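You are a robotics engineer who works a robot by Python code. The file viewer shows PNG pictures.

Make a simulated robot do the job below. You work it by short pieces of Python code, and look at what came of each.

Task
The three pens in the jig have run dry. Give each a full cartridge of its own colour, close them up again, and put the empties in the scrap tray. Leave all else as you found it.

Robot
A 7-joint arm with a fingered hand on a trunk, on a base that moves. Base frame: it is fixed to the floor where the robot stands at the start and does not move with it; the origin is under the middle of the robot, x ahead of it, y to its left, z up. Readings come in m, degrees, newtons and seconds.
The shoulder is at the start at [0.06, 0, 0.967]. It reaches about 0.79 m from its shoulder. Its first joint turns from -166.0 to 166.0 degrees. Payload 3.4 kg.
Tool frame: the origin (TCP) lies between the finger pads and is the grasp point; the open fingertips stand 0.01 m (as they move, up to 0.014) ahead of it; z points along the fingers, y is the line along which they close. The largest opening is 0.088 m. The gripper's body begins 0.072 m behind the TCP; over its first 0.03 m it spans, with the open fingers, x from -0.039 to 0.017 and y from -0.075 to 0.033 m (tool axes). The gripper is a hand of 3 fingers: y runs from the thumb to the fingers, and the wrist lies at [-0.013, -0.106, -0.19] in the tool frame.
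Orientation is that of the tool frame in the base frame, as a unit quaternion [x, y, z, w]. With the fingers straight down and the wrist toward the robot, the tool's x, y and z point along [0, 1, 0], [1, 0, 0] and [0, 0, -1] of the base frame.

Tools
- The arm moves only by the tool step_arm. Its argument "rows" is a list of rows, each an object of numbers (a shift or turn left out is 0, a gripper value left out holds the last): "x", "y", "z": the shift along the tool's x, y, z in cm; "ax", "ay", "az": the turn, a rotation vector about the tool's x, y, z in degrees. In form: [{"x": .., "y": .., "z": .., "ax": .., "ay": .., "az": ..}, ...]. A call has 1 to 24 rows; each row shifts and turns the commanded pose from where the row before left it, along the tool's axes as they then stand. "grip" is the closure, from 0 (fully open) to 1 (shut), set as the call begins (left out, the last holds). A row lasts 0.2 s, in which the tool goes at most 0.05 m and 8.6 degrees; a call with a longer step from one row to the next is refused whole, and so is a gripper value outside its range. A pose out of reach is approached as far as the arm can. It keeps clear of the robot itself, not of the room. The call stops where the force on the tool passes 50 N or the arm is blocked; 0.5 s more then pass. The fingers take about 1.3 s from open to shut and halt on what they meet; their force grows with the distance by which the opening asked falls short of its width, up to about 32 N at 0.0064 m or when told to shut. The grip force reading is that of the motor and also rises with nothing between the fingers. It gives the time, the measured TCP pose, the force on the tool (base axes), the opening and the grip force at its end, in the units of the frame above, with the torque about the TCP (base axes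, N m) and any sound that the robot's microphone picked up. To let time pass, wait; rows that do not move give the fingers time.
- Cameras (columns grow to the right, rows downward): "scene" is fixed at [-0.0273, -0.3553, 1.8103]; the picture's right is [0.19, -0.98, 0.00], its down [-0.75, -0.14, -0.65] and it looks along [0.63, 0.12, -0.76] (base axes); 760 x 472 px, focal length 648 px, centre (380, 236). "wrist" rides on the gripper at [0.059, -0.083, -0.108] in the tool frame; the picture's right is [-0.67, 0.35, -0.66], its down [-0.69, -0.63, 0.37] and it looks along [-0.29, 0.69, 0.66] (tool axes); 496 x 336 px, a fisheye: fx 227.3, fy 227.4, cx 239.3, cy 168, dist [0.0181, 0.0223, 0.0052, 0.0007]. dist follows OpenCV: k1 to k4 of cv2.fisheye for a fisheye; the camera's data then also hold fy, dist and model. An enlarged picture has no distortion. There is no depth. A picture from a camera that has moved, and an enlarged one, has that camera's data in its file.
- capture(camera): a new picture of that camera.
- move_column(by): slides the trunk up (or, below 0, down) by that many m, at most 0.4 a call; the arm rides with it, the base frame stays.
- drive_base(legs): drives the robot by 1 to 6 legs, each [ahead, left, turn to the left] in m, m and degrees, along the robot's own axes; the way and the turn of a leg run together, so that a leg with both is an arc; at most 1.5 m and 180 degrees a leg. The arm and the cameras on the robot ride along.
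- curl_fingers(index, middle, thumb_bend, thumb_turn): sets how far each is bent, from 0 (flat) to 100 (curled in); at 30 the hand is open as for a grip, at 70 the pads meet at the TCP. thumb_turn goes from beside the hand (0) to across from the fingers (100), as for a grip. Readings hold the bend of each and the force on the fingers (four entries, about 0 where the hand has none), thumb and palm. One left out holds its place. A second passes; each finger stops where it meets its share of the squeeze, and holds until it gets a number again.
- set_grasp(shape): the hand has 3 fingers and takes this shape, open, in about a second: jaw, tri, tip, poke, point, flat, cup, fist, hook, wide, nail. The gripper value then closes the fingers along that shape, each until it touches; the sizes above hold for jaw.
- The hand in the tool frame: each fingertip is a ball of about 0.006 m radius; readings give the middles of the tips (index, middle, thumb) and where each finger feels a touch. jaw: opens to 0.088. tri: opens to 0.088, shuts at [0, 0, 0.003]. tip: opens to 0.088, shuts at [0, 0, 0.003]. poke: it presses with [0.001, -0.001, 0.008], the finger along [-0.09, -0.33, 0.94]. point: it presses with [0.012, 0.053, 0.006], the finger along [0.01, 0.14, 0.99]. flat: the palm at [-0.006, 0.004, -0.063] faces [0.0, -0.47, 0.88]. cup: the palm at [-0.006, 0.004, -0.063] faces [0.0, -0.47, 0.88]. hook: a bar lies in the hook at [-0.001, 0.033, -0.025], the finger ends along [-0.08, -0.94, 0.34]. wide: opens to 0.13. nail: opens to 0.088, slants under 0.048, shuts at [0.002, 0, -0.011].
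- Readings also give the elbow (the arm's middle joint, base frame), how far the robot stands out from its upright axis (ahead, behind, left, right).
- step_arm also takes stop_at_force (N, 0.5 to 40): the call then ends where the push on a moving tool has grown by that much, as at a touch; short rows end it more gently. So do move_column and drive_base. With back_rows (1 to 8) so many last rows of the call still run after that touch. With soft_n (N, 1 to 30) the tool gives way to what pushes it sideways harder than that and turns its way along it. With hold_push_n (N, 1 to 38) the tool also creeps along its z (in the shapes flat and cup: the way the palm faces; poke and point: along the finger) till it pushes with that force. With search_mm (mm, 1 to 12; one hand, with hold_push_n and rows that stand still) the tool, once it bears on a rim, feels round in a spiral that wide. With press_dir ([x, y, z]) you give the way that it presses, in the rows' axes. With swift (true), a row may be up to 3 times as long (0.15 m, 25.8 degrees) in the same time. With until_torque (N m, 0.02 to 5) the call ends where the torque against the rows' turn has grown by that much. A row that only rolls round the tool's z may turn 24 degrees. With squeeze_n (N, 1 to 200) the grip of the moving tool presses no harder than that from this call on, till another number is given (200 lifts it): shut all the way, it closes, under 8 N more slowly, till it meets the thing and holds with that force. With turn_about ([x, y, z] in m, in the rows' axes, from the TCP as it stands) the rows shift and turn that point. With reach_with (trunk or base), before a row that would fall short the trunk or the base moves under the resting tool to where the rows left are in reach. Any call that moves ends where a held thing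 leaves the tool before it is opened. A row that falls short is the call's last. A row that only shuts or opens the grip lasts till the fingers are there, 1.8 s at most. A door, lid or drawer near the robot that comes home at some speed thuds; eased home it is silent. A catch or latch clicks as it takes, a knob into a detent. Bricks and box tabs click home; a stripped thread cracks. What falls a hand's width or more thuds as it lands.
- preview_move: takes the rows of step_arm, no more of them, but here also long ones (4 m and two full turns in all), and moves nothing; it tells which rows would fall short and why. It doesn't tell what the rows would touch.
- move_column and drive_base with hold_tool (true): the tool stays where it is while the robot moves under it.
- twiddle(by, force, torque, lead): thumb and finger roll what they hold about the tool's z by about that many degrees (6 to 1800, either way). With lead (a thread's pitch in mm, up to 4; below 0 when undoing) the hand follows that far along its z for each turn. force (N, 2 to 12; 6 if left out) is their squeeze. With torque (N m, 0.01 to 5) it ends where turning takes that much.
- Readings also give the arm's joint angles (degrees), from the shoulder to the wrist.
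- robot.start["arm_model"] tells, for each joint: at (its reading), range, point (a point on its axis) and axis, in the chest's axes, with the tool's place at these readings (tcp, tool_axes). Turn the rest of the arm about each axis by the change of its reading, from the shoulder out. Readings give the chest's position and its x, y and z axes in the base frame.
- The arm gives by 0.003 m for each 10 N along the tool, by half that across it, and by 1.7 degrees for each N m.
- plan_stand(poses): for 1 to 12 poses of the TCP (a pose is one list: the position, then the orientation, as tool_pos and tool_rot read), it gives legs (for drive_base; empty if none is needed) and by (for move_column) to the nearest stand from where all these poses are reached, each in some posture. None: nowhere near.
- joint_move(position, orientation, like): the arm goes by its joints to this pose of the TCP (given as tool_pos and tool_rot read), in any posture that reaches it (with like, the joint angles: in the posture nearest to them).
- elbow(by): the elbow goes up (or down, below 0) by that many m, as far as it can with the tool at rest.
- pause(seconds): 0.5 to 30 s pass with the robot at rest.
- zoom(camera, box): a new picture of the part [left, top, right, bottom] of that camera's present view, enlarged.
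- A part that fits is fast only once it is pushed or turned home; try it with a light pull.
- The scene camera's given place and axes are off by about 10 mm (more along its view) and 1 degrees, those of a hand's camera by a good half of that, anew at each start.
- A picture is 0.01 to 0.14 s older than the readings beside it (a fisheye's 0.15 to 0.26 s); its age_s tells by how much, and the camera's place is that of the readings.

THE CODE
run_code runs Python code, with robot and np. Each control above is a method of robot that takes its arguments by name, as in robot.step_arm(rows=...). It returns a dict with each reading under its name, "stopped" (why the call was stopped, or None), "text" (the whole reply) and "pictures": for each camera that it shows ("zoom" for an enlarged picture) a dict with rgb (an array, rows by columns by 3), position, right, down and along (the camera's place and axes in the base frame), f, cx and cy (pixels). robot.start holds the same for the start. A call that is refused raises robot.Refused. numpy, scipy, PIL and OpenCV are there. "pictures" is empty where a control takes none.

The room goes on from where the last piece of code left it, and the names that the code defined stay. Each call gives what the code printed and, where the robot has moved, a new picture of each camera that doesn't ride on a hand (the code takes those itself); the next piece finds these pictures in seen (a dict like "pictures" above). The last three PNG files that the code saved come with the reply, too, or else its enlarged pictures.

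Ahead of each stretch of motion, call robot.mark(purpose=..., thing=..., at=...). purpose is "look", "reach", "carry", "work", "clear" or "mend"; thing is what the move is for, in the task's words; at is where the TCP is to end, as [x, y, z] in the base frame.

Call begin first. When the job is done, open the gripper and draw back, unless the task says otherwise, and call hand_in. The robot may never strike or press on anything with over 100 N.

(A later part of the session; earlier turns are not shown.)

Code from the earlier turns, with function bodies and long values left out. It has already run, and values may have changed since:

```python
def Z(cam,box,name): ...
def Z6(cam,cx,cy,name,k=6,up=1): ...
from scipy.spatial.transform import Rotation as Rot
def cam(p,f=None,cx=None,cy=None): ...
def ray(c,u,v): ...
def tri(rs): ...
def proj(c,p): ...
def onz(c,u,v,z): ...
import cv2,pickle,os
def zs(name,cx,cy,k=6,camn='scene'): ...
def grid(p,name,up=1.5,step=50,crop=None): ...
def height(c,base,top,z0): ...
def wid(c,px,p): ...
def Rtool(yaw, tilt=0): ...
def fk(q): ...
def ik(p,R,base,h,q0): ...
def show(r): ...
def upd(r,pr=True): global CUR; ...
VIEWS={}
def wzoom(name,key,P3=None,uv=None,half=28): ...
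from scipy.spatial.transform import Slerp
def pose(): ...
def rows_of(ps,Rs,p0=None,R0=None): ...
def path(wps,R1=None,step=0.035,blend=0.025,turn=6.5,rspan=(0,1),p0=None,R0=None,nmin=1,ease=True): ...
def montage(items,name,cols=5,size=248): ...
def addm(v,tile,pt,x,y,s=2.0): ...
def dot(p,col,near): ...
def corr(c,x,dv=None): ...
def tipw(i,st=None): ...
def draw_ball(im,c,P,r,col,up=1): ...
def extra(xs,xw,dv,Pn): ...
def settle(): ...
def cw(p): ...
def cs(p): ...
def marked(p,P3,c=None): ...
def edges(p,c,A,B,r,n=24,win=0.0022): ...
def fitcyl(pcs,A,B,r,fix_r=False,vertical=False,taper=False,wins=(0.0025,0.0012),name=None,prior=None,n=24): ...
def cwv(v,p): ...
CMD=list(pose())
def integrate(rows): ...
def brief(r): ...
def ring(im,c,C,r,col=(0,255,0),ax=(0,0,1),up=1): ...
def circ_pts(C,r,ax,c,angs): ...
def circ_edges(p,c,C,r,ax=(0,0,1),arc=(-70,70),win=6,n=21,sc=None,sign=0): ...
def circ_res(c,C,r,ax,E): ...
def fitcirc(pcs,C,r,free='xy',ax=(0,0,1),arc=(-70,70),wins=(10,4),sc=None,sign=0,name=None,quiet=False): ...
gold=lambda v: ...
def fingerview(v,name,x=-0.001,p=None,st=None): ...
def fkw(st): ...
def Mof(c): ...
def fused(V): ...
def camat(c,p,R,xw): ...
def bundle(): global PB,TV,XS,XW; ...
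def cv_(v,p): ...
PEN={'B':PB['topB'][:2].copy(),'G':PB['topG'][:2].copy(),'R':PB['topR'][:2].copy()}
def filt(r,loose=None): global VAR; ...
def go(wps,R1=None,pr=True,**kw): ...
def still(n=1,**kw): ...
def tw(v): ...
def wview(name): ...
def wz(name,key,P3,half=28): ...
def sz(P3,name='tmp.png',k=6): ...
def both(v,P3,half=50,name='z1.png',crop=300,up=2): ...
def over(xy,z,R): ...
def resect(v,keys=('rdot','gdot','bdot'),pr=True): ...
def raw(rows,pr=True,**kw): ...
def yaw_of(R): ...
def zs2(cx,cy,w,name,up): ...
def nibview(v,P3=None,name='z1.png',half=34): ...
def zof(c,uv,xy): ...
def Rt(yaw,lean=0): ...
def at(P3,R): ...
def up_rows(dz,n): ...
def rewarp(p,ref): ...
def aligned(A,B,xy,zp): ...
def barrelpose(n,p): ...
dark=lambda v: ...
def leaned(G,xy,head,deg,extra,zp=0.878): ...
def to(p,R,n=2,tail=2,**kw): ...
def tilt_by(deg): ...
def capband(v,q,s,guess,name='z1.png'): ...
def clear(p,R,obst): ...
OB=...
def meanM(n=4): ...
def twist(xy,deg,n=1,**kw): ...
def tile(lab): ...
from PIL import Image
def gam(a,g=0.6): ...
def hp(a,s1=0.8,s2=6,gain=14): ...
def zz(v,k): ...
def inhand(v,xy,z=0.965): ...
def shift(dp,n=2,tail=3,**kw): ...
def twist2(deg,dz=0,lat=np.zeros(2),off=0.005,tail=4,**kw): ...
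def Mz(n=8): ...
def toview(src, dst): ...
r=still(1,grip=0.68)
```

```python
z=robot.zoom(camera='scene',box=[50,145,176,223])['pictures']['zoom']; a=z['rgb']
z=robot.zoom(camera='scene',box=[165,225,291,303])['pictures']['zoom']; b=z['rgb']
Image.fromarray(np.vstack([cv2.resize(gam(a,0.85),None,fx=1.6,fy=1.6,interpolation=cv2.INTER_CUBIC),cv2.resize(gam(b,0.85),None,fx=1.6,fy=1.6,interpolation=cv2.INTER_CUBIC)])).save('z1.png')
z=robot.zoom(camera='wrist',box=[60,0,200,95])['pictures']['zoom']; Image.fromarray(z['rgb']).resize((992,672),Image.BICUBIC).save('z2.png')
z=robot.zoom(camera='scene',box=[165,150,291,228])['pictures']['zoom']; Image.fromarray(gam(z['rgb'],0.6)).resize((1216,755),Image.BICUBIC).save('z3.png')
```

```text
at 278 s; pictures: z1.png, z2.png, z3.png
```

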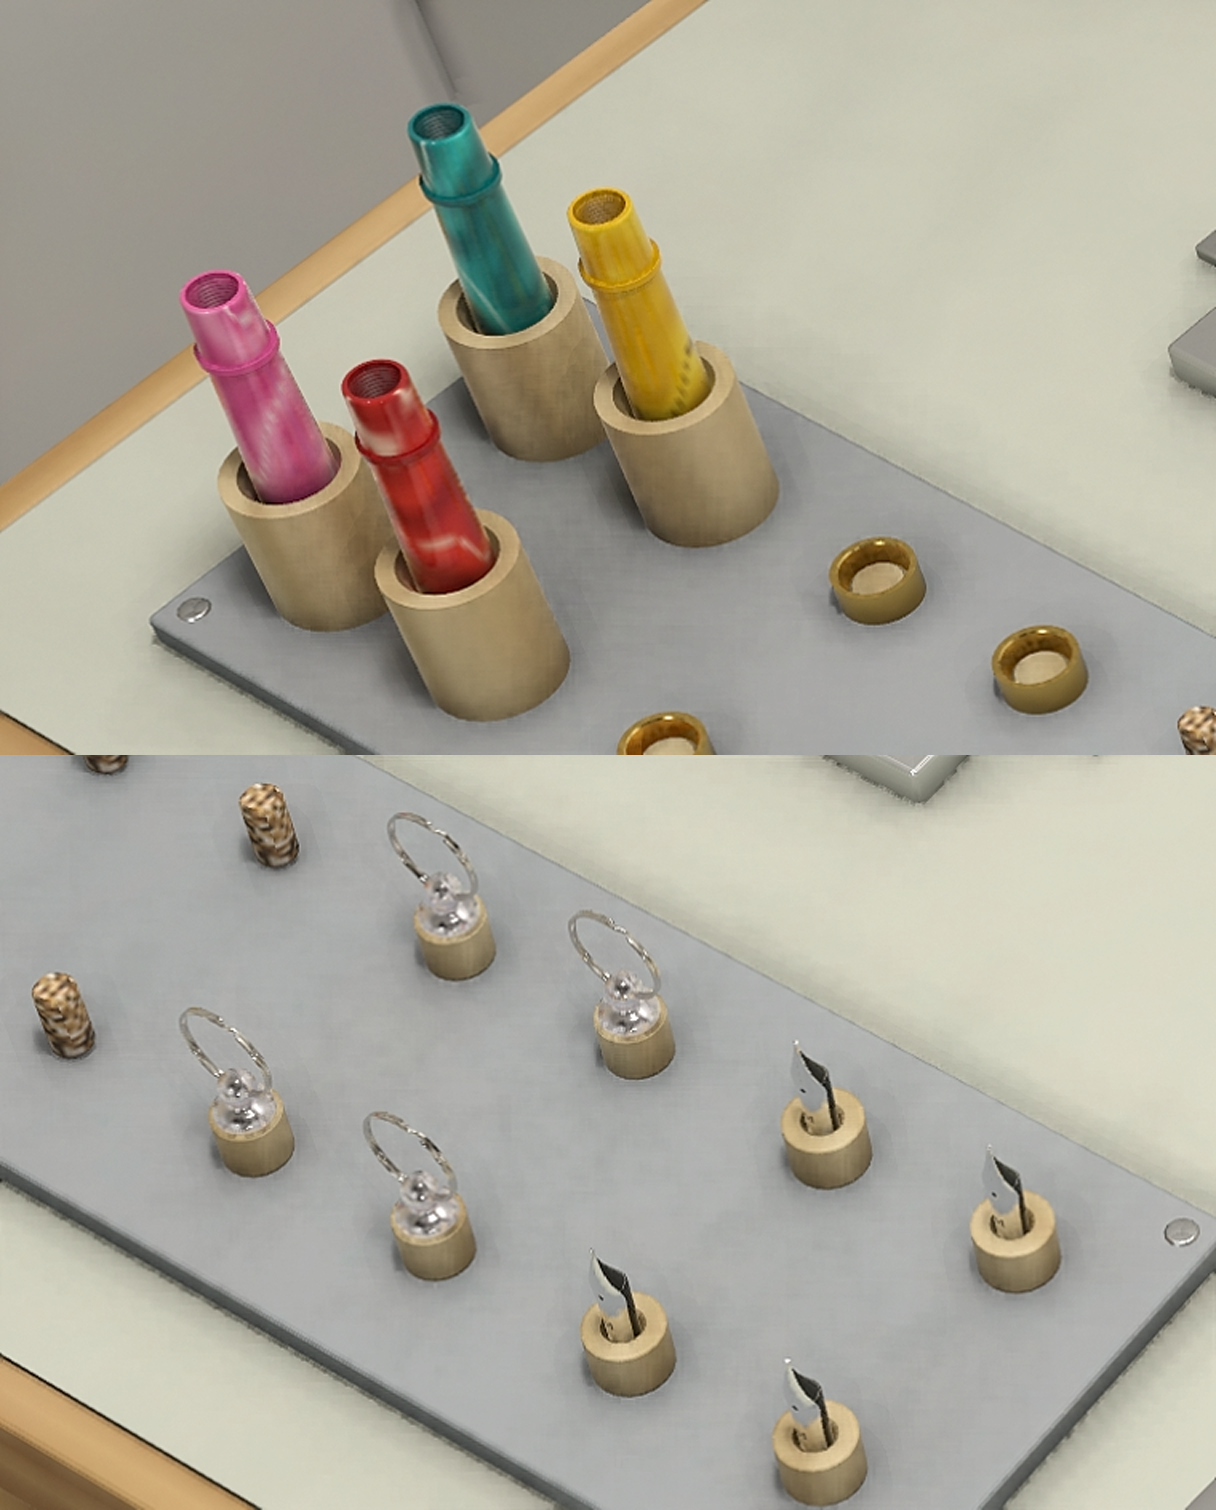

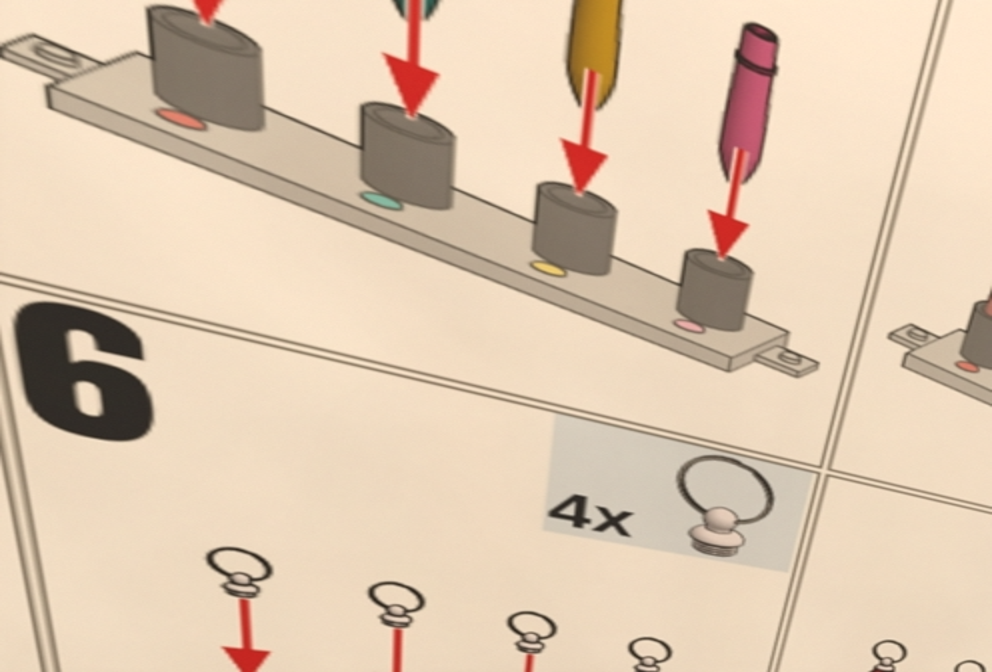

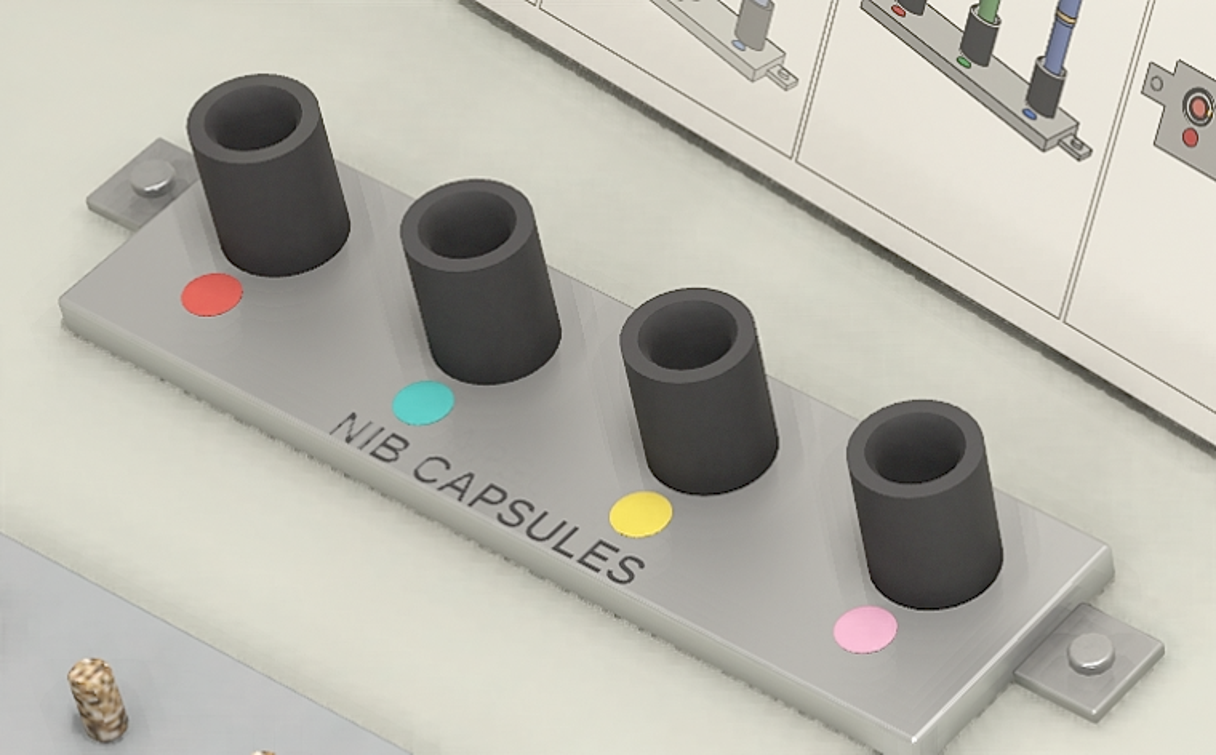

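```python
CMD[0],CMD[1]=pose()[0].copy(),pose()[1]; wview('v66'); resect('v66'); CMD[0]=TV['v66'][0].copy(); VAR=np.array([0.4,0.4,0.5])**2
q=wz('v66','a',np.r_[PEN['G'],0.93],half=45); s=sz(np.r_[PEN['G'],0.93]); os.remove('tmp.png')
A,B,rr=fitcyl([(q,cv_('v66',q)),(s,cs(s))],np.r_[PEN['G'],0.903],np.r_[PEN['G'],0.928],0.0077,name='z2.png')
OB2=dict(OB); OB2['tall2']=(np.array([0.421,-0.489]),0.905,0.007); OB2['capB']=(np.array([0.4395,-0.5823]),0.945,0.011); OB2['capG']=(np.array([0.395,-0.5645]),0.945,0.011)
OB2['self']=(PEN['G'],1.004,0.006); OB2['blue']=(PEN['B'],1.002,0.007)
for lean in (25,35,45,55):
    for yw in (-120,-110,-100,-90,-80,-70):
        R_=Rt(yw,lean); c_=clear(at(np.r_[PEN['G'],0.928],R_),R_,OB2); print(lean,yw,min(c_.values()),{k:v for k,v in c_.items() if v<40})
```

```text
resect ['rdot', 'gdot', 'bdot'] [ 0.6302 -0.3809  0.9722] [ 0.6  1.1 -0.3] [ 0.03 -0.02 -0.02] res [-0.4 -0.4 -0.5  0.1  0.1  0.3]
fit [ 0.6241 -0.3839  0.903 ] [ 0.6246 -0.3841  0.928 ] dia mm [15.6466 15.6466] n 90 inl 59 tilt [ 1.2232 -0.3981]
25 -120 0 {'red': 0, 'blue': 26, 'self': 11}
25 -110 5 {'red': 5, 'blue': 21, 'self': 11}
25 -100 6 {'red': 6, 'blue': 18, 'self': 11}
25 -90 9 {'red': 9, 'blue': 16, 'self': 11}
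25 -80 11 {'red': 14, 'blue': 13, 'self': 11}
25 -70 11 {'red': 23, 'blue': 12, 'self': 11}
35 -120 4 {'red': 4, 'blue': 28, 'self': 16}
35 -110 6 {'red': 6, 'blue': 23, 'self': 16}
35 -100 11 {'red': 11, 'blue': 18, 'self': 16}
35 -90 15 {'red': 18, 'blue': 15, 'self': 16}
35 -80 11 {'red': 28, 'blue': 11, 'self': 16}
35 -70 7 {'red': 38, 'blue': 7, 'self': 16}
45 -120 5 {'red': 5, 'blue': 31, 'self': 17}
45 -110 12 {'red': 12, 'blue': 24, 'self': 17}
45 -100 17 {'red': 22, 'blue': 19, 'self': 17}
45 -90 15 {'red': 32, 'blue': 15, 'self': 17}
45 -80 11 {'blue': 11, 'self': 17}
45 -70 4 {'blue': 4, 'self': 17}
55 -120 14 {'red': 14, 'blue': 33, 'cartG': 23, 'cartR': 36, 'self': 18}
55 -110 18 {'red': 25, 'blue': 26, 'cartG': 33, 'cartR': 38, 'self': 18}
55 -100 18 {'red': 31, 'blue': 19, 'self': 18}
55 -90 14 {'red': 36, 'blue': 14, 'self': 18}
55 -80 12 {'blue': 12, 'self': 18}
55 -70 4 {'blue': 4, 'self': 18}
at 278 s; pictures: z2.png
```

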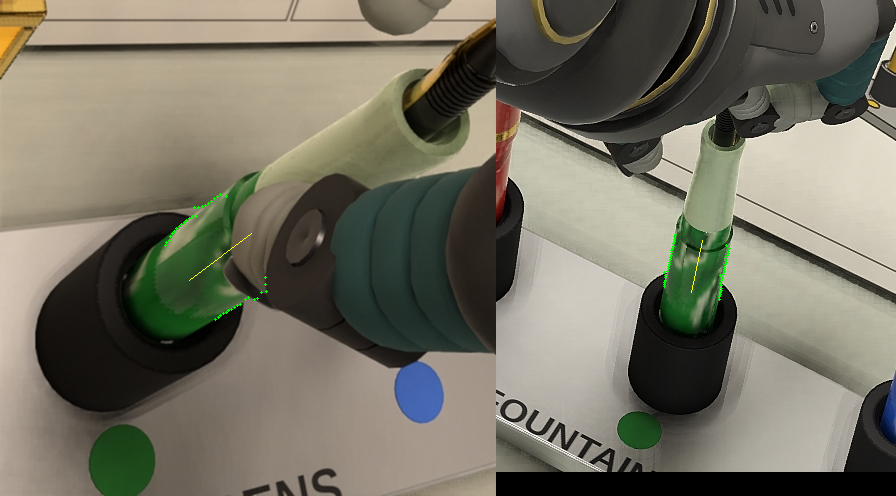

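```python
RB=Rt(-92,35); tgt=np.r_[0.6246,-0.3843,0.927]-RB.apply([0.0004,-0.001,0.0027])
sl=Slerp([0,1],Rot.concatenate([CMD[1],RB]))
for x in np.linspace(0,1,7): c_=clear(CMD[0]+(tgt-CMD[0])*x,sl(x),OB2); print({k:v for k,v in c_.items() if v<30})
robot.mark(purpose='mend',thing='green pen barrel',at=[float(x) for x in tgt])
r=go([tgt],RB,turn=5.5,tail=1,grip=0.64)
q,s=both('v67',np.r_[PEN['G'],0.935],half=50,crop=300)
resect('v67'); print(inhand('v67',np.array([0.6246,-0.3843]),0.927))
```

```text
{'red': 26, 'self': 6}
{'red': 27, 'blue': 26, 'self': 6}
{'red': 28, 'blue': 23, 'self': 8}
{'red': 29, 'blue': 18, 'self': 10}
{'red': 25, 'blue': 16, 'self': 13}
{'red': 20, 'blue': 16, 'self': 15}
{'red': 16, 'blue': 15, 'self': 15}
{'clock': 280.1, 'tool_pos': [0.6173, -0.389, 0.9239], 'wrist_force': [0.4, -1.1, -0.3], 'finger_gap': 0.0322, 'finger forces': [0.0, 0.1, 0.0, 0.1, 0.0, 0.0], 'fingertips': [[0.0, 0.0215, 0.0027], [-0.0069, -0.0023, -0.0386], [0.0004, -0.0217, 0.0025]], 'joint angles': [-8.1, 21.8, -37.1, 102.5, -34.9, 21.0, 110.6]}
  rows 10 est [ 0.6211 -0.3864  0.927 ] reading-cmd [-5.4 -3.8 -5.1] [-0.06  1.03 -0.43]
resect ['gdot'] [ 0.6181 -0.387   0.9253] [-0.8  0.4 -0.1] [0.01 0.01 0.  ] res [0.3 0.3]
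[ 6.22 -3.    2.17]
at 280 s; pictures: scene, z1.png
```

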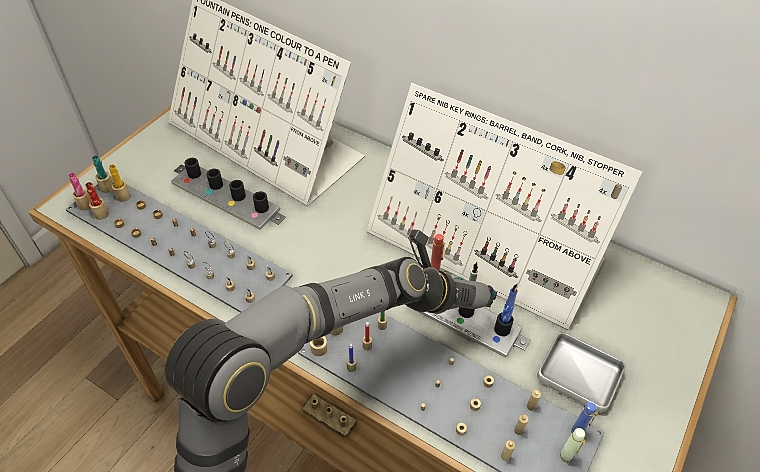

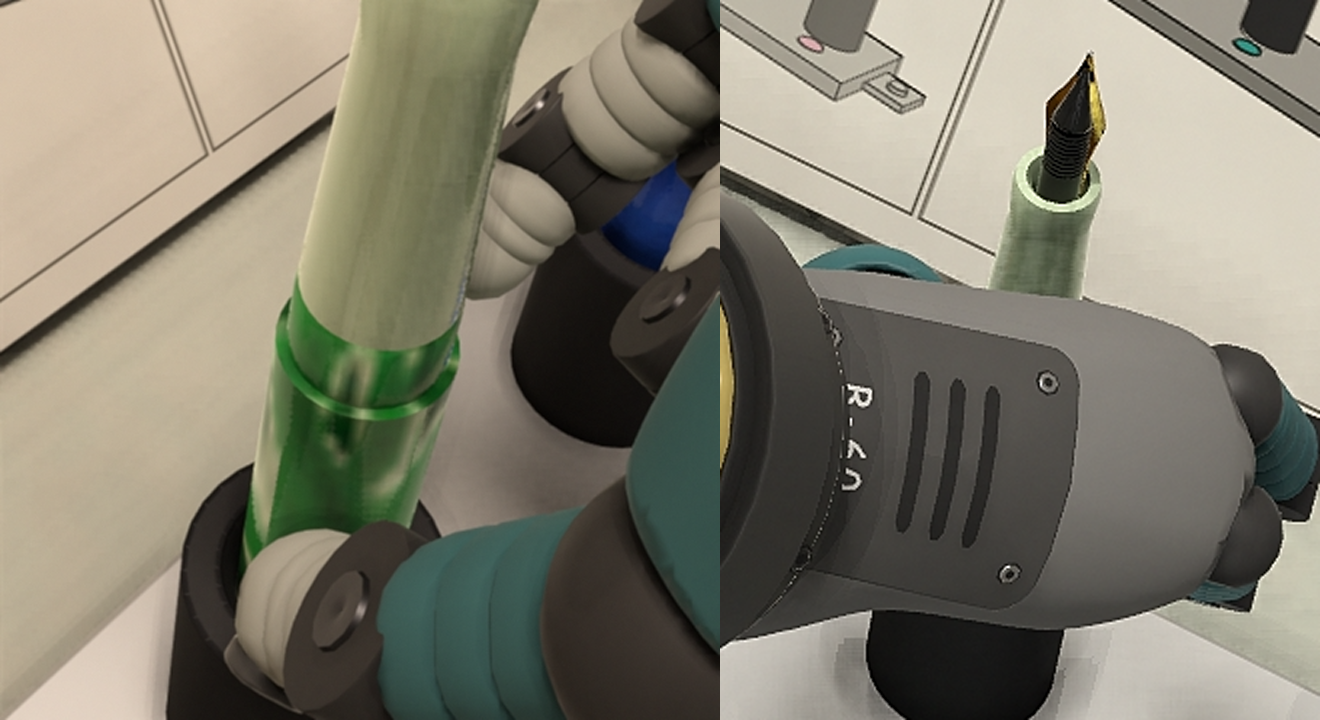

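```python
r=still(1); print(r['text'])
print([(j['range'],j['at']) for j in robot.start['arm_model']['joints']] if 'joints' in robot.start['arm_model'] else robot.start['arm_model'])
CMD[0],CMD[1]=pose()[0].copy(),pose()[1]
q,s=both('v67',np.r_[PEN['G'],0.935],half=50,crop=300)
resect('v67'); print(inhand('v67',np.array([0.6246,-0.3843]),0.927))
```

```text
{'clock': 280.4, 'tool_pos': [0.6172, -0.3889, 0.924], 'wrist_force': [-0.2, -0.2, 0.3], 'mean force': [-0.47, -0.3, 0.14], 'finger_gap': 0.0322, 'finger forces': [0.0, 0.1, 0.0, 0.1, 0.0, 0.1], 'fingertips': [[0.0, 0.0215, 0.0027], [-0.0069, -0.0023, -0.0386], [0.0004, -0.0217, 0.0025]], 'joint angles': [-8.1, 21.8, -37.1, 102.6, -34.9, 21.0, 110.6]}
clock: 280.4
tool_pos: [0.6172, -0.3889, 0.924]
tool_rot: [0.956, -0.018, 0.294, 0.007]
wrist_force: [-0.2, -0.2, 0.3]
mean force: [-0.47, -0.3, 0.14]
moment: [0.02, -0.03, -0.01]
finger_gap: 0.0322
grasp_force: 0.1
shape: tip
bend: [55.0, 93.0, 56.0, 100.0]
finger forces: [0.0, 0.1, 0.0, 0.1, 0.0, 0.1]
fingertips: [[0.0, 0.0215, 0.0027], [-0.0069, -0.0023, -0.0386], [0.0004, -0.0217, 0.0025]]
joint angles: [-8.1, 21.8, -37.1, 102.6, -34.9, 21.0, 110.6]
elbow: [0.2658, -0.1206, 1.1994]
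joints allow a turn about the tool's z of: [120.0, -360.0]
trunk travel left (down, up): [-0.439, 0.151]
robot x, y, heading: [0.0797, -0.1176, -0.0]
stands out: [0.55, 0.276, 0.27, 0.311]
chest position: [0.0788, -0.1192, 0.9652]
chest axes: [[1.0, 0.0, 0.0002], [0.0, 1.0, -0.0003], [-0.0002, 0.0003, 1.0]]
{'at': [18.45, -3.67, -66.4, 99.01, 33.97, 80.61, -90.05], 'range': [[-164.0, 164.0], [-84.0, 118.0], [-147.0, 147.0], [2.0, 147.0], [-164.0, 164.0], [-115.0, 115.0], [-172.0, 172.0]], 'point': [[0.0607, -0.0001, -0.1532], [0.0609, -0.0001, 0.0003], [0.0562, 0.0015, 0.0783], [0.0483, -0.0289, 0.261], [0.0564, -0.1316, 0.2819], [0.077, -0.34, 0.2542], [0.119, -0.34, 0.1983]], 'axis': [[-0.0009, 0.0001, -1.0], [0.3165, 0.9486, -0.0002], [-0.0599, 0.0202, 0.998], [0.9942, 0.0903, 0.0579], [0.0973, -0.9866, -0.131], [0.7992, -0.001, 0.601], [0.601, 0.0, -0.7992]], 'slides': [False, False, False, False, False, False, False], 'tcp': [0.1827, -0.3273, 0.0643], 'tool_axes': [[0.0001, 1.0, 0.0], [1.0, -0.0001, -0.001], [-0.001, 0.0, -1.0]]}
resect ['gdot'] [ 0.6175 -0.3877  0.9236] [ 0.5  1.  -0.4] [ 0.01 -0.01 -0.  ] res [-0.5  0.4]
[ 7.69 -3.66  1.1 ]
at 280 s; pictures: scene, z1.png
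```

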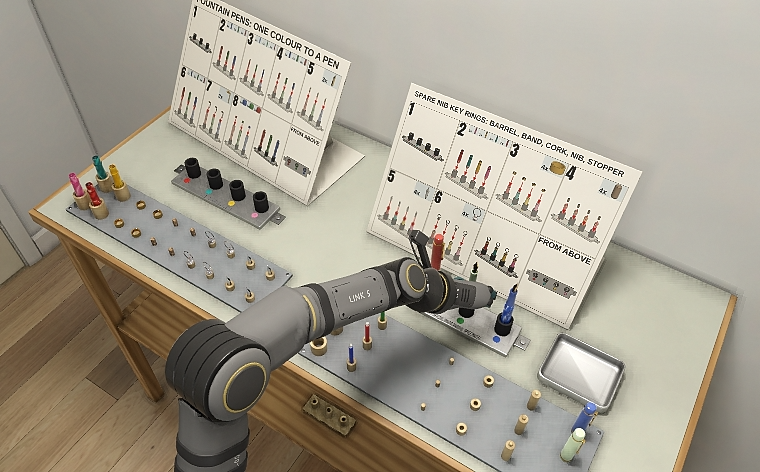

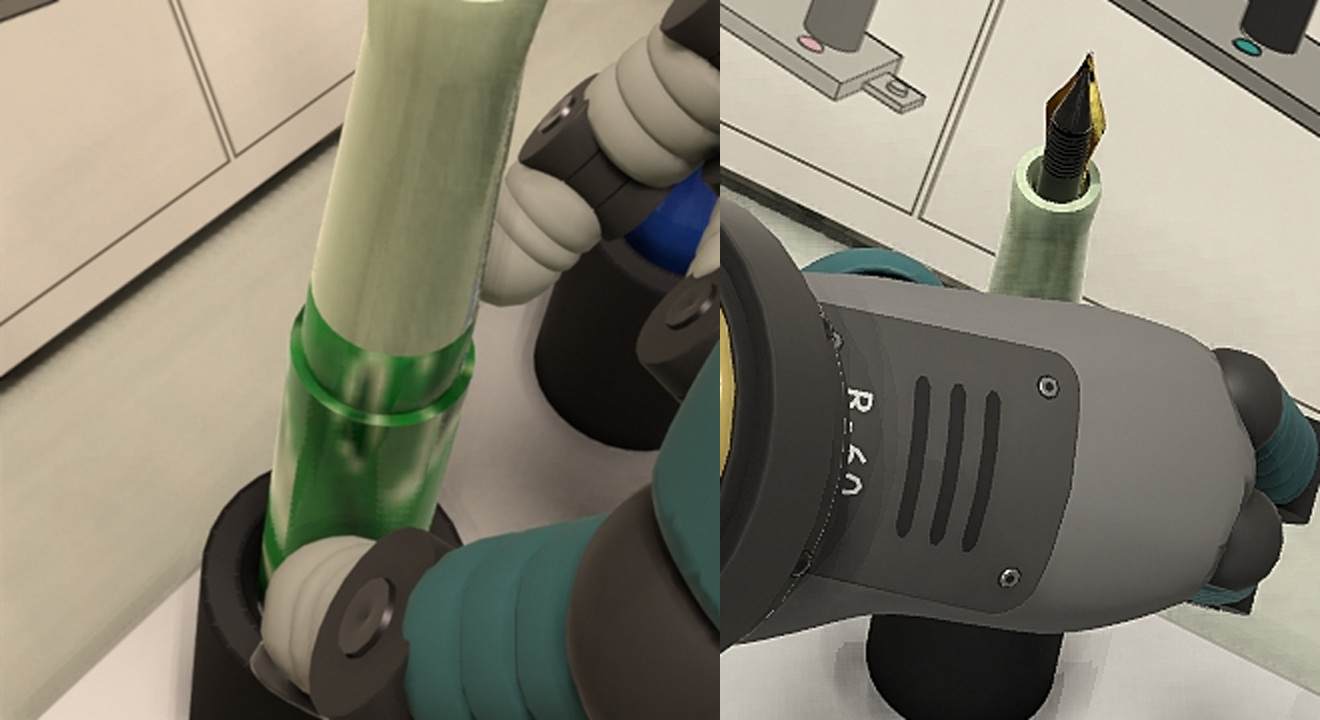

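```python
CMD[0]=TV['v67'][0].copy(); VAR=np.array([0.5,0.5,0.5])**2
d=inhand('v67',np.array([0.6246,-0.3843]),0.926)-np.array([0.4,-1.0,2.7]); print(d)
r=raw([dict(x=float(d[0]/20),y=float(d[1]/20),z=float(d[2]/20))]*2+[{}])
q,s=both('v68',np.r_[PEN['G'],0.935],half=50,crop=300)
resect('v68'); print(inhand('v68',np.array([0.6246,-0.3843]),0.926))
A,B,rr=fitcyl([(q,cv_('v68',q))],np.r_[0.6246,-0.3843,0.942],np.r_[0.6246,-0.3843,0.962],(0.0066,0.0055),fix_r=True,vertical=True,name='z2.png'); print(inhand('v68',A[:2],0.926))
```

```text
[ 6.73 -2.67 -0.77]
{'clock': 281.5, 'tool_pos': [0.6228, -0.3856, 0.9291], 'wrist_force': [0.3, 0.2, -0.7], 'finger_gap': 0.0322, 'finger forces': [0.0, 0.0, 0.0, 0.1, 0.0, 0.1], 'fingertips': [[0.0, 0.0215, 0.0027], [-0.0069, -0.0023, -0.0386], [0.0004, -0.0217, 0.0025]], 'joint angles': [-7.6, 22.1, -36.2, 100.9, -33.9, 22.3, 109.7]}
  moment [0.02, 0.01, 0.02] yaw -92.3 cmd yaw -92.2 reading-cmd [ 0.1 -0.4  1.1]
resect ['gdot'] [ 0.6238 -0.3853  0.9282] [ 1.   0.6 -0.3] [ 0.01 -0.02 -0.  ] res [-0.6  0.1]
[-0.58 -0.99  2.27]
fit [ 0.6229 -0.3725  0.942 ] [ 0.6229 -0.3725  0.962 ] dia mm [13.2 11. ] n 48 inl 35 tilt [0. 0.]
[ -2.38 -12.72   1.01]
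at 281 s; pictures: scene, z1.png, z2.png
```

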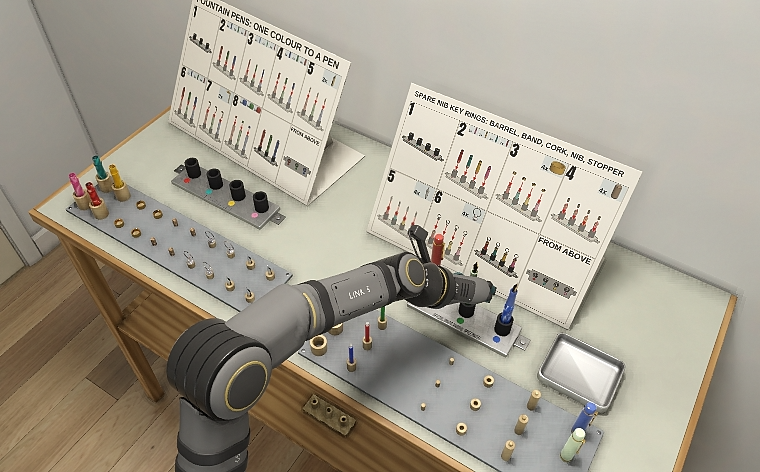

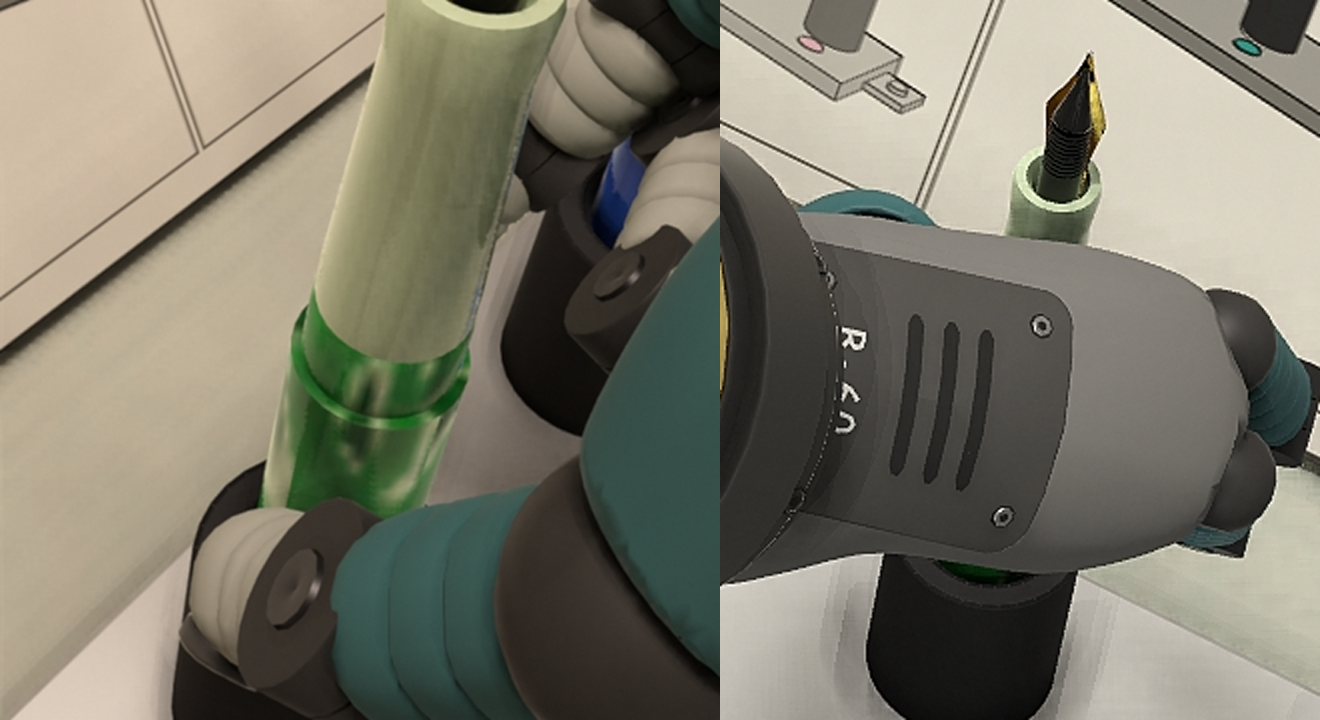

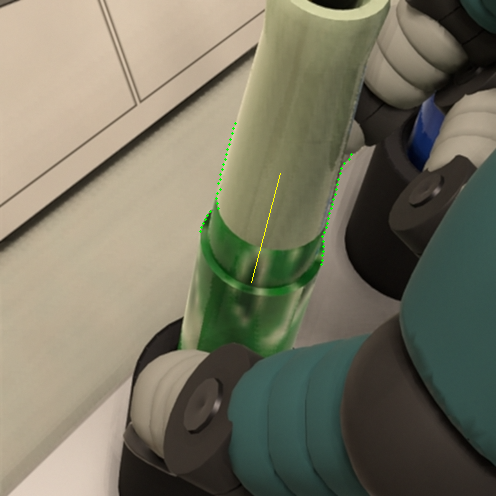

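```python
r=shift([-0.0008,0,0],n=1,tail=0)
r=still(1,grip=1,squeeze_n=24); print(r.get('touch'))
G0=CMD[0].copy()
robot.mark(purpose='mend',thing='green pen barrel',at=[float(x) for x in CMD[0]+np.array([0,0,-0.006])])
for dz in (-0.005,-0.003,-0.0025):
    r=shift([0,0,dz],n=2,tail=3); print(r.get('touch'))
    if r.get('heard') or r['stopped'] or np.hypot(*r['mean force'][:2])>5 or r['mean force'][2]>16: break
q,s=both('v69',np.r_[PEN['G'],0.925],half=50,crop=300)
```

```text
{'clock': 281.7, 'tool_pos': [0.6228, -0.3856, 0.9292], 'wrist_force': [0.3, 0.6, -0.1], 'finger_gap': 0.0322, 'finger forces': [0.0, 0.0, 0.0, 0.0, 0.1, 0.0], 'fingertips': [[0.0, 0.0215, 0.0027], [-0.0069, -0.0023, -0.0386], [0.0004, -0.0217, 0.0025]], 'joint angles': [-7.6, 22.1, -36.2, 100.9, -33.9, 22.3, 109.7]}
  moment [-0.01, 0.0, -0.01] yaw -92.3 cmd yaw -92.2 reading-cmd [ 0.9 -0.4  1.2]
{'clock': 283.6, 'tool_pos': [0.6232, -0.3853, 0.9274], 'wrist_force': [1.0, 0.8, 1.2], 'mean force': [0.57, 0.14, 0.17], 'finger_gap': 0.0116, 'finger forces': [8.8, 0.0, 0.0, 0.0, 9.1, 0.0], 'fingertips': [[0.001, 0.0111, 0.0026], [-0.0065, -0.0033, -0.0452], [-0.0006, -0.0114, 0.0023]], 'joint angles': [-7.8, 22.2, -36.3, 101.0, -34.0, 22.1, 109.9]}
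[[-0.0007, 0.0082, 0.002], None, [0.0004, -0.0073, 0.0019]]
{'clock': 284.7, 'tool_pos': [0.6252, -0.3853, 0.927], 'wrist_force': [8.1, -0.5, 4.0], 'mean force': [5.84, -0.53, 4.97], 'finger_gap': 0.0115, 'finger forces': [22.0, 0.0, 0.0, 0.1, 19.6, 0.0], 'fingertips': [[0.001, 0.0099, 0.0034], [-0.0071, -0.0021, -0.0481], [0.0029, -0.0087, 0.0007]], 'joint angles': [-8.1, 22.6, -36.6, 101.2, -34.3, 21.3, 110.5]}
  moment [-0.05, -0.02, 0.03] yaw -92.1 cmd yaw -92.2 reading-cmd [ 3.3 -0.1  4. ]
[[0.0001, 0.0076, 0.0018], None, [0.0007, -0.0065, 0.0008]]
at 285 s; pictures: scene, z1.png
```

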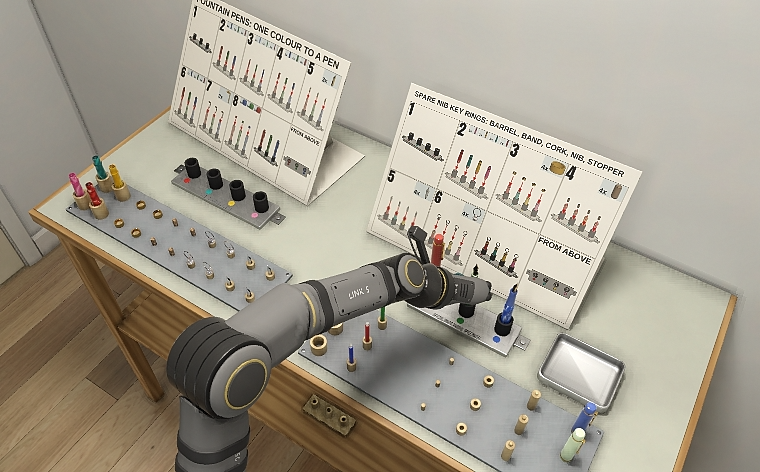

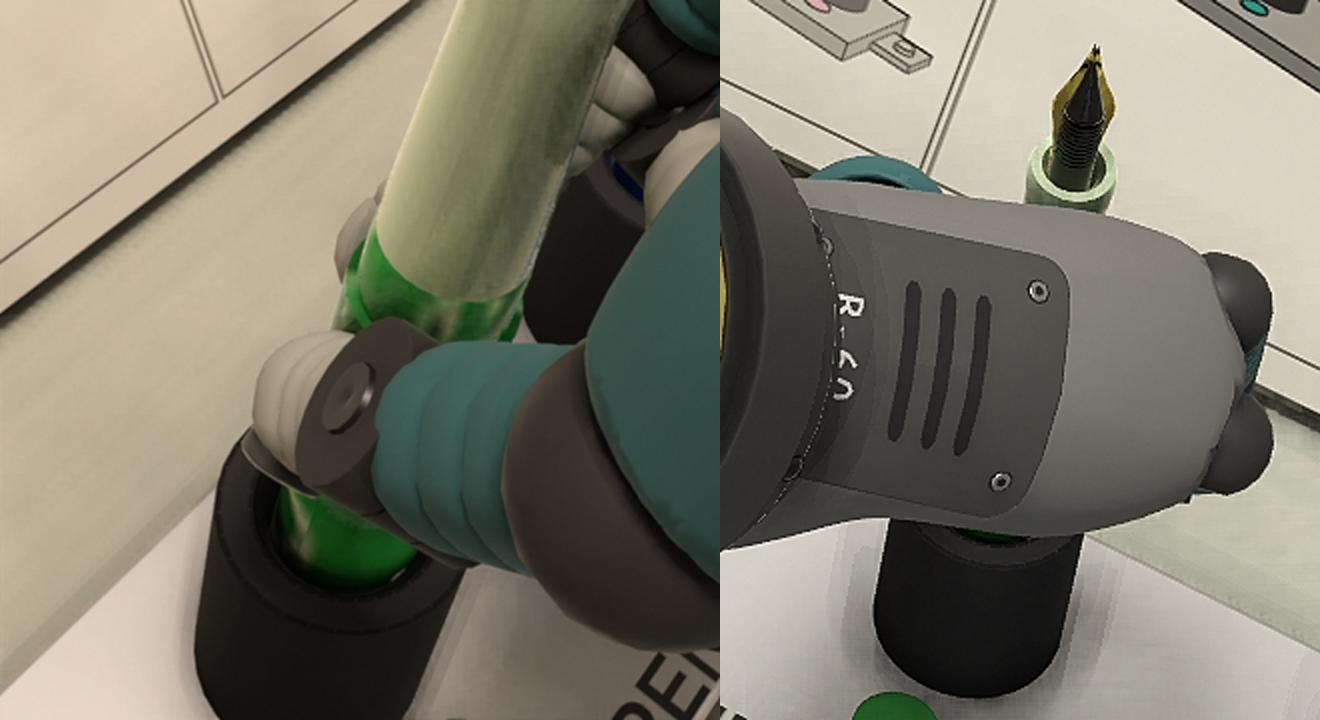

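```python
r=to(G0+np.array([-0.0008,0,-0.001]),CMD[1],n=1,tail=3,squeeze_n=10); print(r.get('touch'))
sN=sz(np.r_[PEN['B'],0.955]); os.remove('tmp.png')
names=['v20','v23','v25','v33','v35','v40']
ims=[toview(VIEWS[v]['scene'],sN) for v in names]+[sN['rgb']]
u,vv=proj(cs(sN),np.r_[PEN['B'],0.955]); x0,y0=int(u)-45,int(vv)-130
cr=[cv2.resize(gam(i[y0:y0+230,x0:x0+85],0.8),None,fx=3,fy=3,interpolation=cv2.INTER_CUBIC) for i in ims]
for c_,n_ in zip(cr,names+['now']):
    cv2.putText(c_,n_,(5,25),0,0.8,(255,0,0),2)
    for yy in range(0,690,60):
        for xx in range(0,255,60): cv2.circle(c_,(xx,yy),1,(255,0,0),-1)
Image.fromarray(np.hstack(cr)).save('z1.png')
```

```text
{'clock': 285.8, 'tool_pos': [0.6249, -0.3846, 0.9271], 'wrist_force': [5.2, -0.3, 0.6], 'mean force': [6.34, -0.59, 0.78], 'finger_gap': 0.0118, 'finger forces': [9.0, 0.1, 0.0, 0.0, 8.1, 0.1], 'fingertips': [[0.0015, 0.0117, 0.0025], [-0.0071, -0.0021, -0.0481], [0.0007, -0.0102, 0.0025]], 'joint angles': [-7.8, 22.4, -36.3, 101.0, -34.0, 21.9, 109.9]}
  moment [-0.03, -0.06, 0.03] yaw -92.2 cmd yaw -92.2 reading-cmd [3.8 0.6 0.1]
[[0.0006, 0.0081, 0.0019], None, [-0.0005, -0.0075, 0.0002]]
at 286 s; pictures: scene, z1.png
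```

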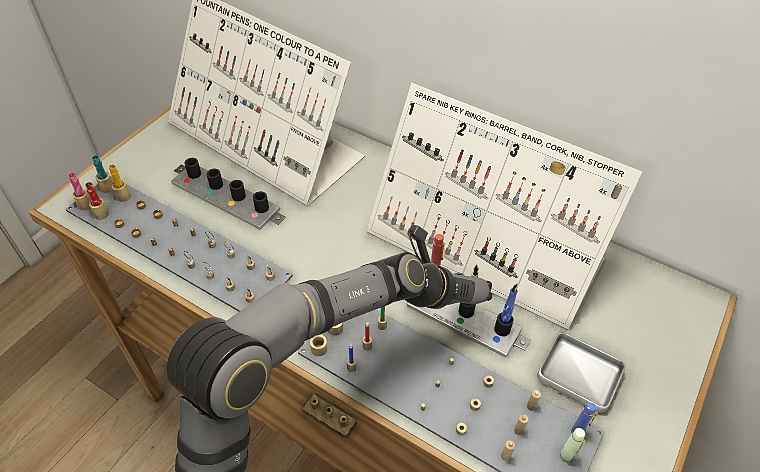

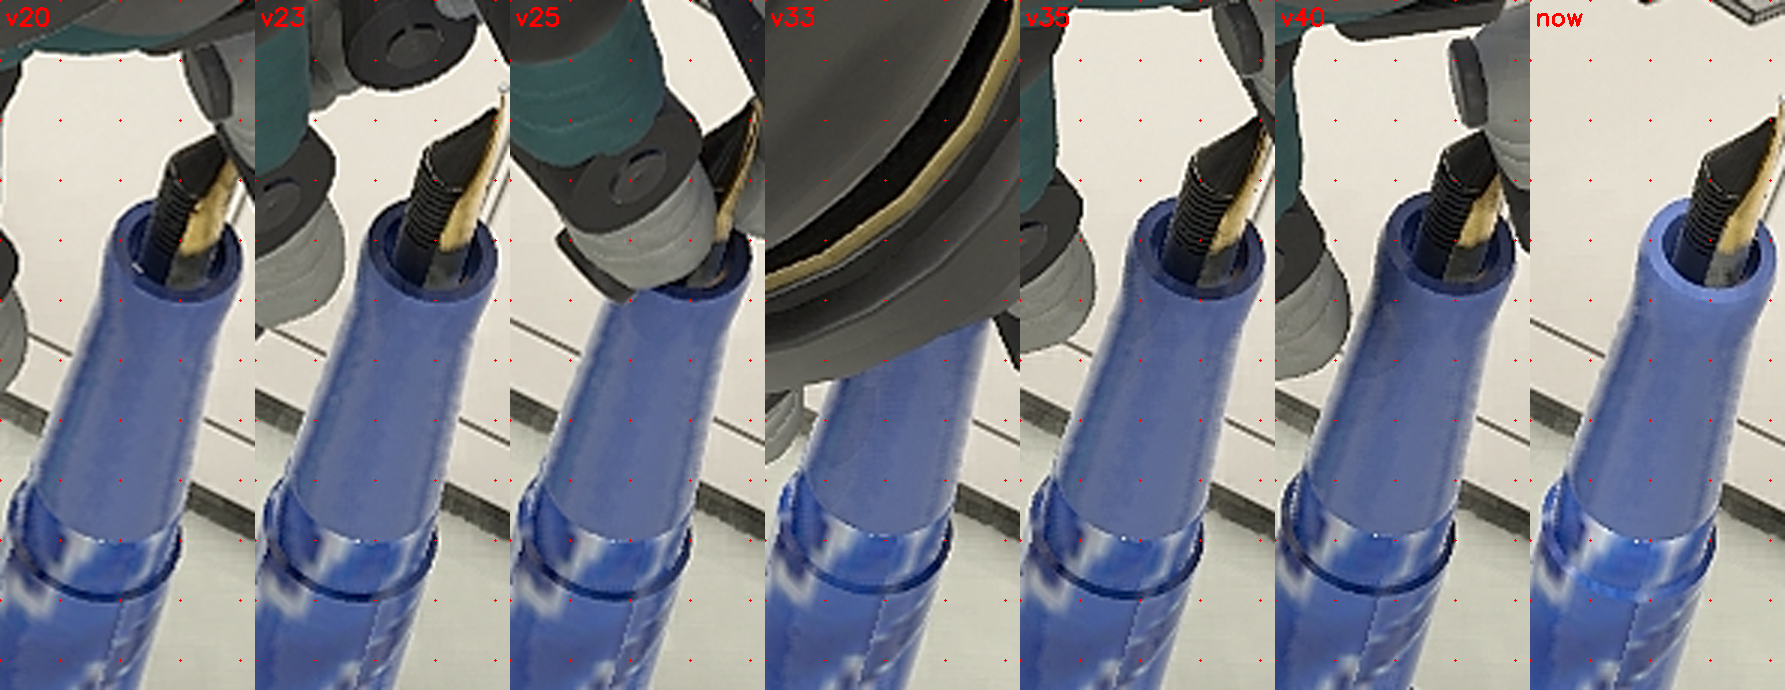

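```python
tgt=CMD[0]+np.array([0.0003,0,0.0195])
robot.mark(purpose='mend',thing='green pen barrel',at=[float(x) for x in tgt])
r=still(1,grip=0.72)
r=to(tgt,CMD[1],n=2,tail=1)
q,s=both('v70',np.r_[PEN['G'],0.95],half=50,crop=300)
resect('v70')
def axis1(v,q,xy,z0,z1,rr,name='z2.png'):
    o=cv_(v,q); c0=np.array(ray(o,248,248)[0]); dv=(np.array(xy)-c0[:2]); dv/=np.linalg.norm(dv)
    A,B,_=fitcyl([(q,o)],np.r_[xy,z0],np.r_[xy,z1],rr,vertical=True,taper=True,name=name,prior=lambda a,b,q_:[((a[:2]-xy)@dv)/0.00002]*20)
    return A[:2]
ax=axis1('v70',q,PEN['G'],0.955,0.967,(0.006,0.0054))
h=inhand('v70',ax,0.945); print(h,'horizontal',h[0]*np.cos(np.radians(35))+h[2]*np.sin(np.radians(35)),'want 2.05',TV['v70'][0])
```

```text
{'clock': 288.3, 'tool_pos': [0.6251, -0.3841, 0.9273], 'wrist_force': [-0.1, 0.4, -0.9], 'mean force': [0.96, -0.39, -0.04], 'finger_gap': 0.0271, 'finger forces': [0.0, 0.0, 0.0, 0.0, 0.1, 0.0], 'fingertips': [[-0.0001, 0.0178, 0.0031], [-0.0069, -0.0034, -0.0404], [0.0, -0.0197, 0.0021]], 'joint angles': [-7.8, 22.5, -36.3, 100.8, -33.8, 22.2, 109.9]}
{'clock': 289.2, 'tool_pos': [0.6229, -0.3852, 0.9479], 'wrist_force': [-0.7, 0.1, -0.7], 'finger_gap': 0.0271, 'finger forces': [0.1, 0.0, 0.0, 0.1, 0.0, 0.0], 'fingertips': [[-0.0001, 0.0178, 0.0031], [-0.0076, -0.0027, -0.0398], [0.0, -0.0197, 0.0021]], 'joint angles': [-7.0, 20.1, -35.3, 99.6, -32.7, 25.0, 106.9]}
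  moment [0.02, -0.01, 0.01] yaw -92.4 cmd yaw -92.2 reading-cmd [1.5 0.  1.4]
resect ['gdot'] [ 0.6225 -0.3844  0.9467] [ 0.8  1.3 -0.5] [ 0.02 -0.02 -0.01] res [-0.7  0.5]
fit [ 0.6246 -0.3844  0.955 ] [ 0.6246 -0.3844  0.967 ] dia mm [13.1364 11.9509] n 48 inl 40 tilt [0. 0.]
[ 0.73 -0.08  2.58] horizontal 2.0778081981166627 want 2.05 [ 0.6225 -0.3844  0.9467]
at 289 s; pictures: scene, z1.png, z2.png
```

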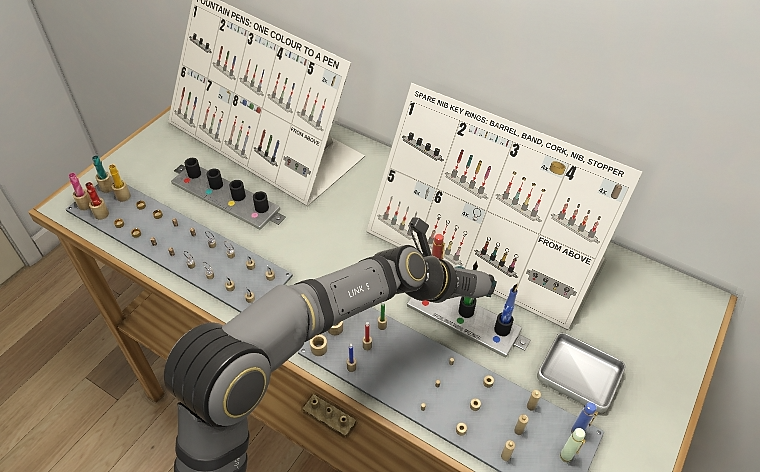

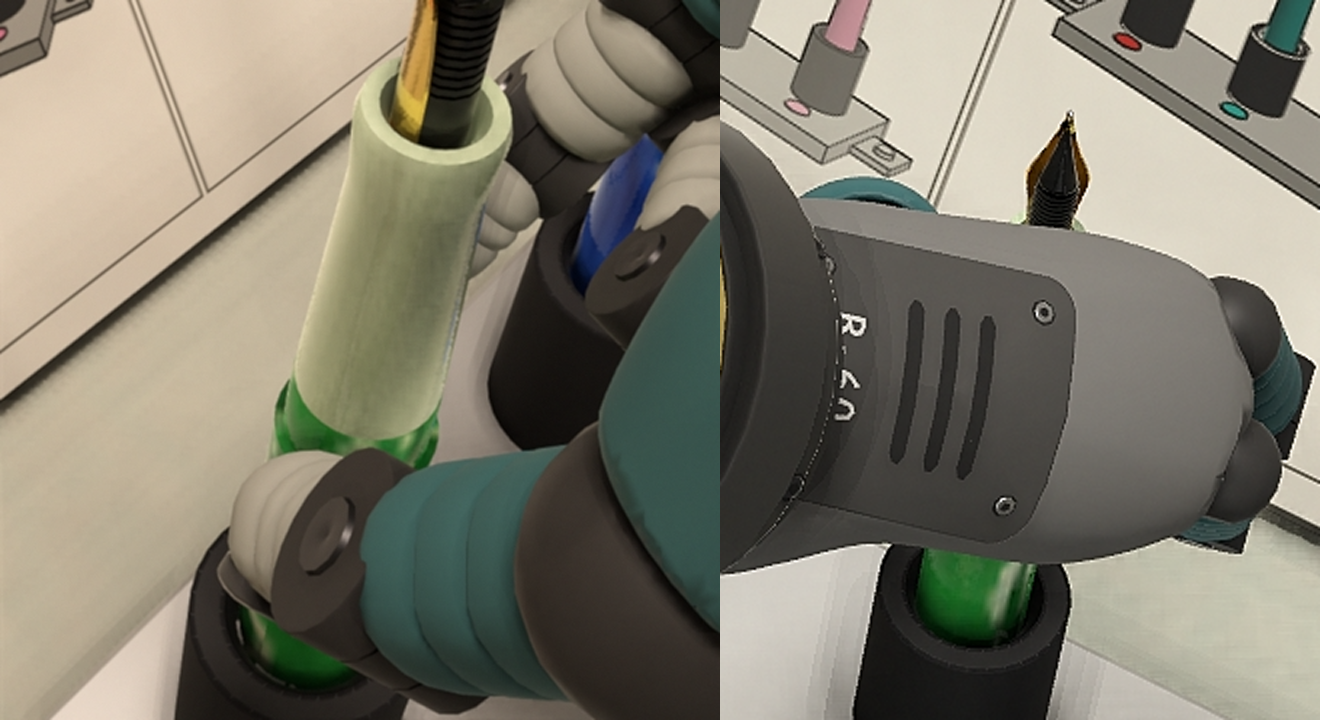

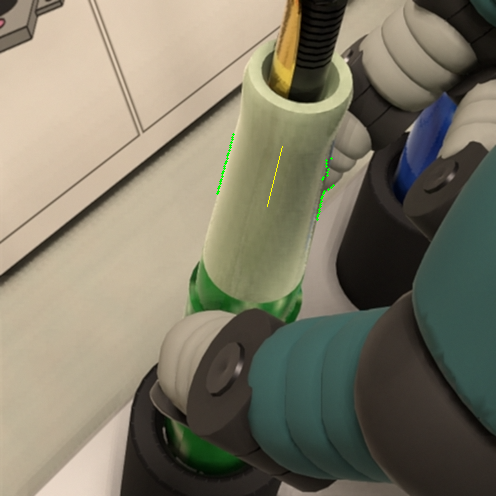

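```python
r=shift([0.0003,0,0],n=1,tail=0,grip=0.8,pr=False)
r=still(1,grip=1,squeeze_n=13); print(r.get('touch'))
G0=CMD[0].copy()
robot.mark(purpose='mend',thing='green pen barrel',at=[float(x) for x in CMD[0]+np.array([0,0,-0.008])])
for dz in (-0.006,-0.003,-0.003,-0.003):
    r=shift([0,0,dz],n=2,tail=2); print(r.get('touch'))
    if r.get('heard') or r['stopped'] or np.hypot(*r['wrist_force'][:2])>5 or r['wrist_force'][2]>17: break
q,s=both('v71',np.r_[PEN['G'],0.935],half=50,crop=300)
```

```text
{'clock': 292.0, 'tool_pos': [0.623, -0.385, 0.9478], 'wrist_force': [0.0, 0.2, 0.5], 'mean force': [-0.02, -0.05, -0.13], 'finger_gap': 0.01, 'finger forces': [12.0, 0.1, 0.0, 0.0, 11.9, 0.0], 'fingertips': [[0.0008, 0.0095, 0.0026], [-0.0082, -0.0037, -0.0445], [0.0004, -0.0106, 0.0019]], 'joint angles': [-7.0, 20.1, -35.3, 99.6, -32.7, 25.0, 106.9]}
[[0.0003, 0.0069, 0.0027], None, [-0.0003, -0.0074, 0.0026]]
{'clock': 293.0, 'tool_pos': [0.6207, -0.3843, 0.9438], 'wrist_force': [-0.1, 0.8, 5.7], 'mean force': [0.06, -0.33, 5.8], 'finger_gap': 0.0107, 'finger forces': [12.7, 0.1, 0.1, 0.0, 12.9, 0.0], 'fingertips': [[0.0008, 0.0095, 0.0026], [-0.007, -0.0017, -0.0485], [-0.0008, -0.0099, 0.0015]], 'heard': 'snap', 'joint angles': [-7.4, 20.6, -35.7, 100.0, -33.1, 24.4, 107.7]}
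  moment [-0.01, 0.01, -0.01] yaw -92.3 cmd yaw -92.2 reading-cmd [-1.   0.9  3.3]
[[0.001, 0.0067, 0.003], None, [0.0008, -0.0069, 0.002]]
at 293 s; pictures: scene, z1.png
```

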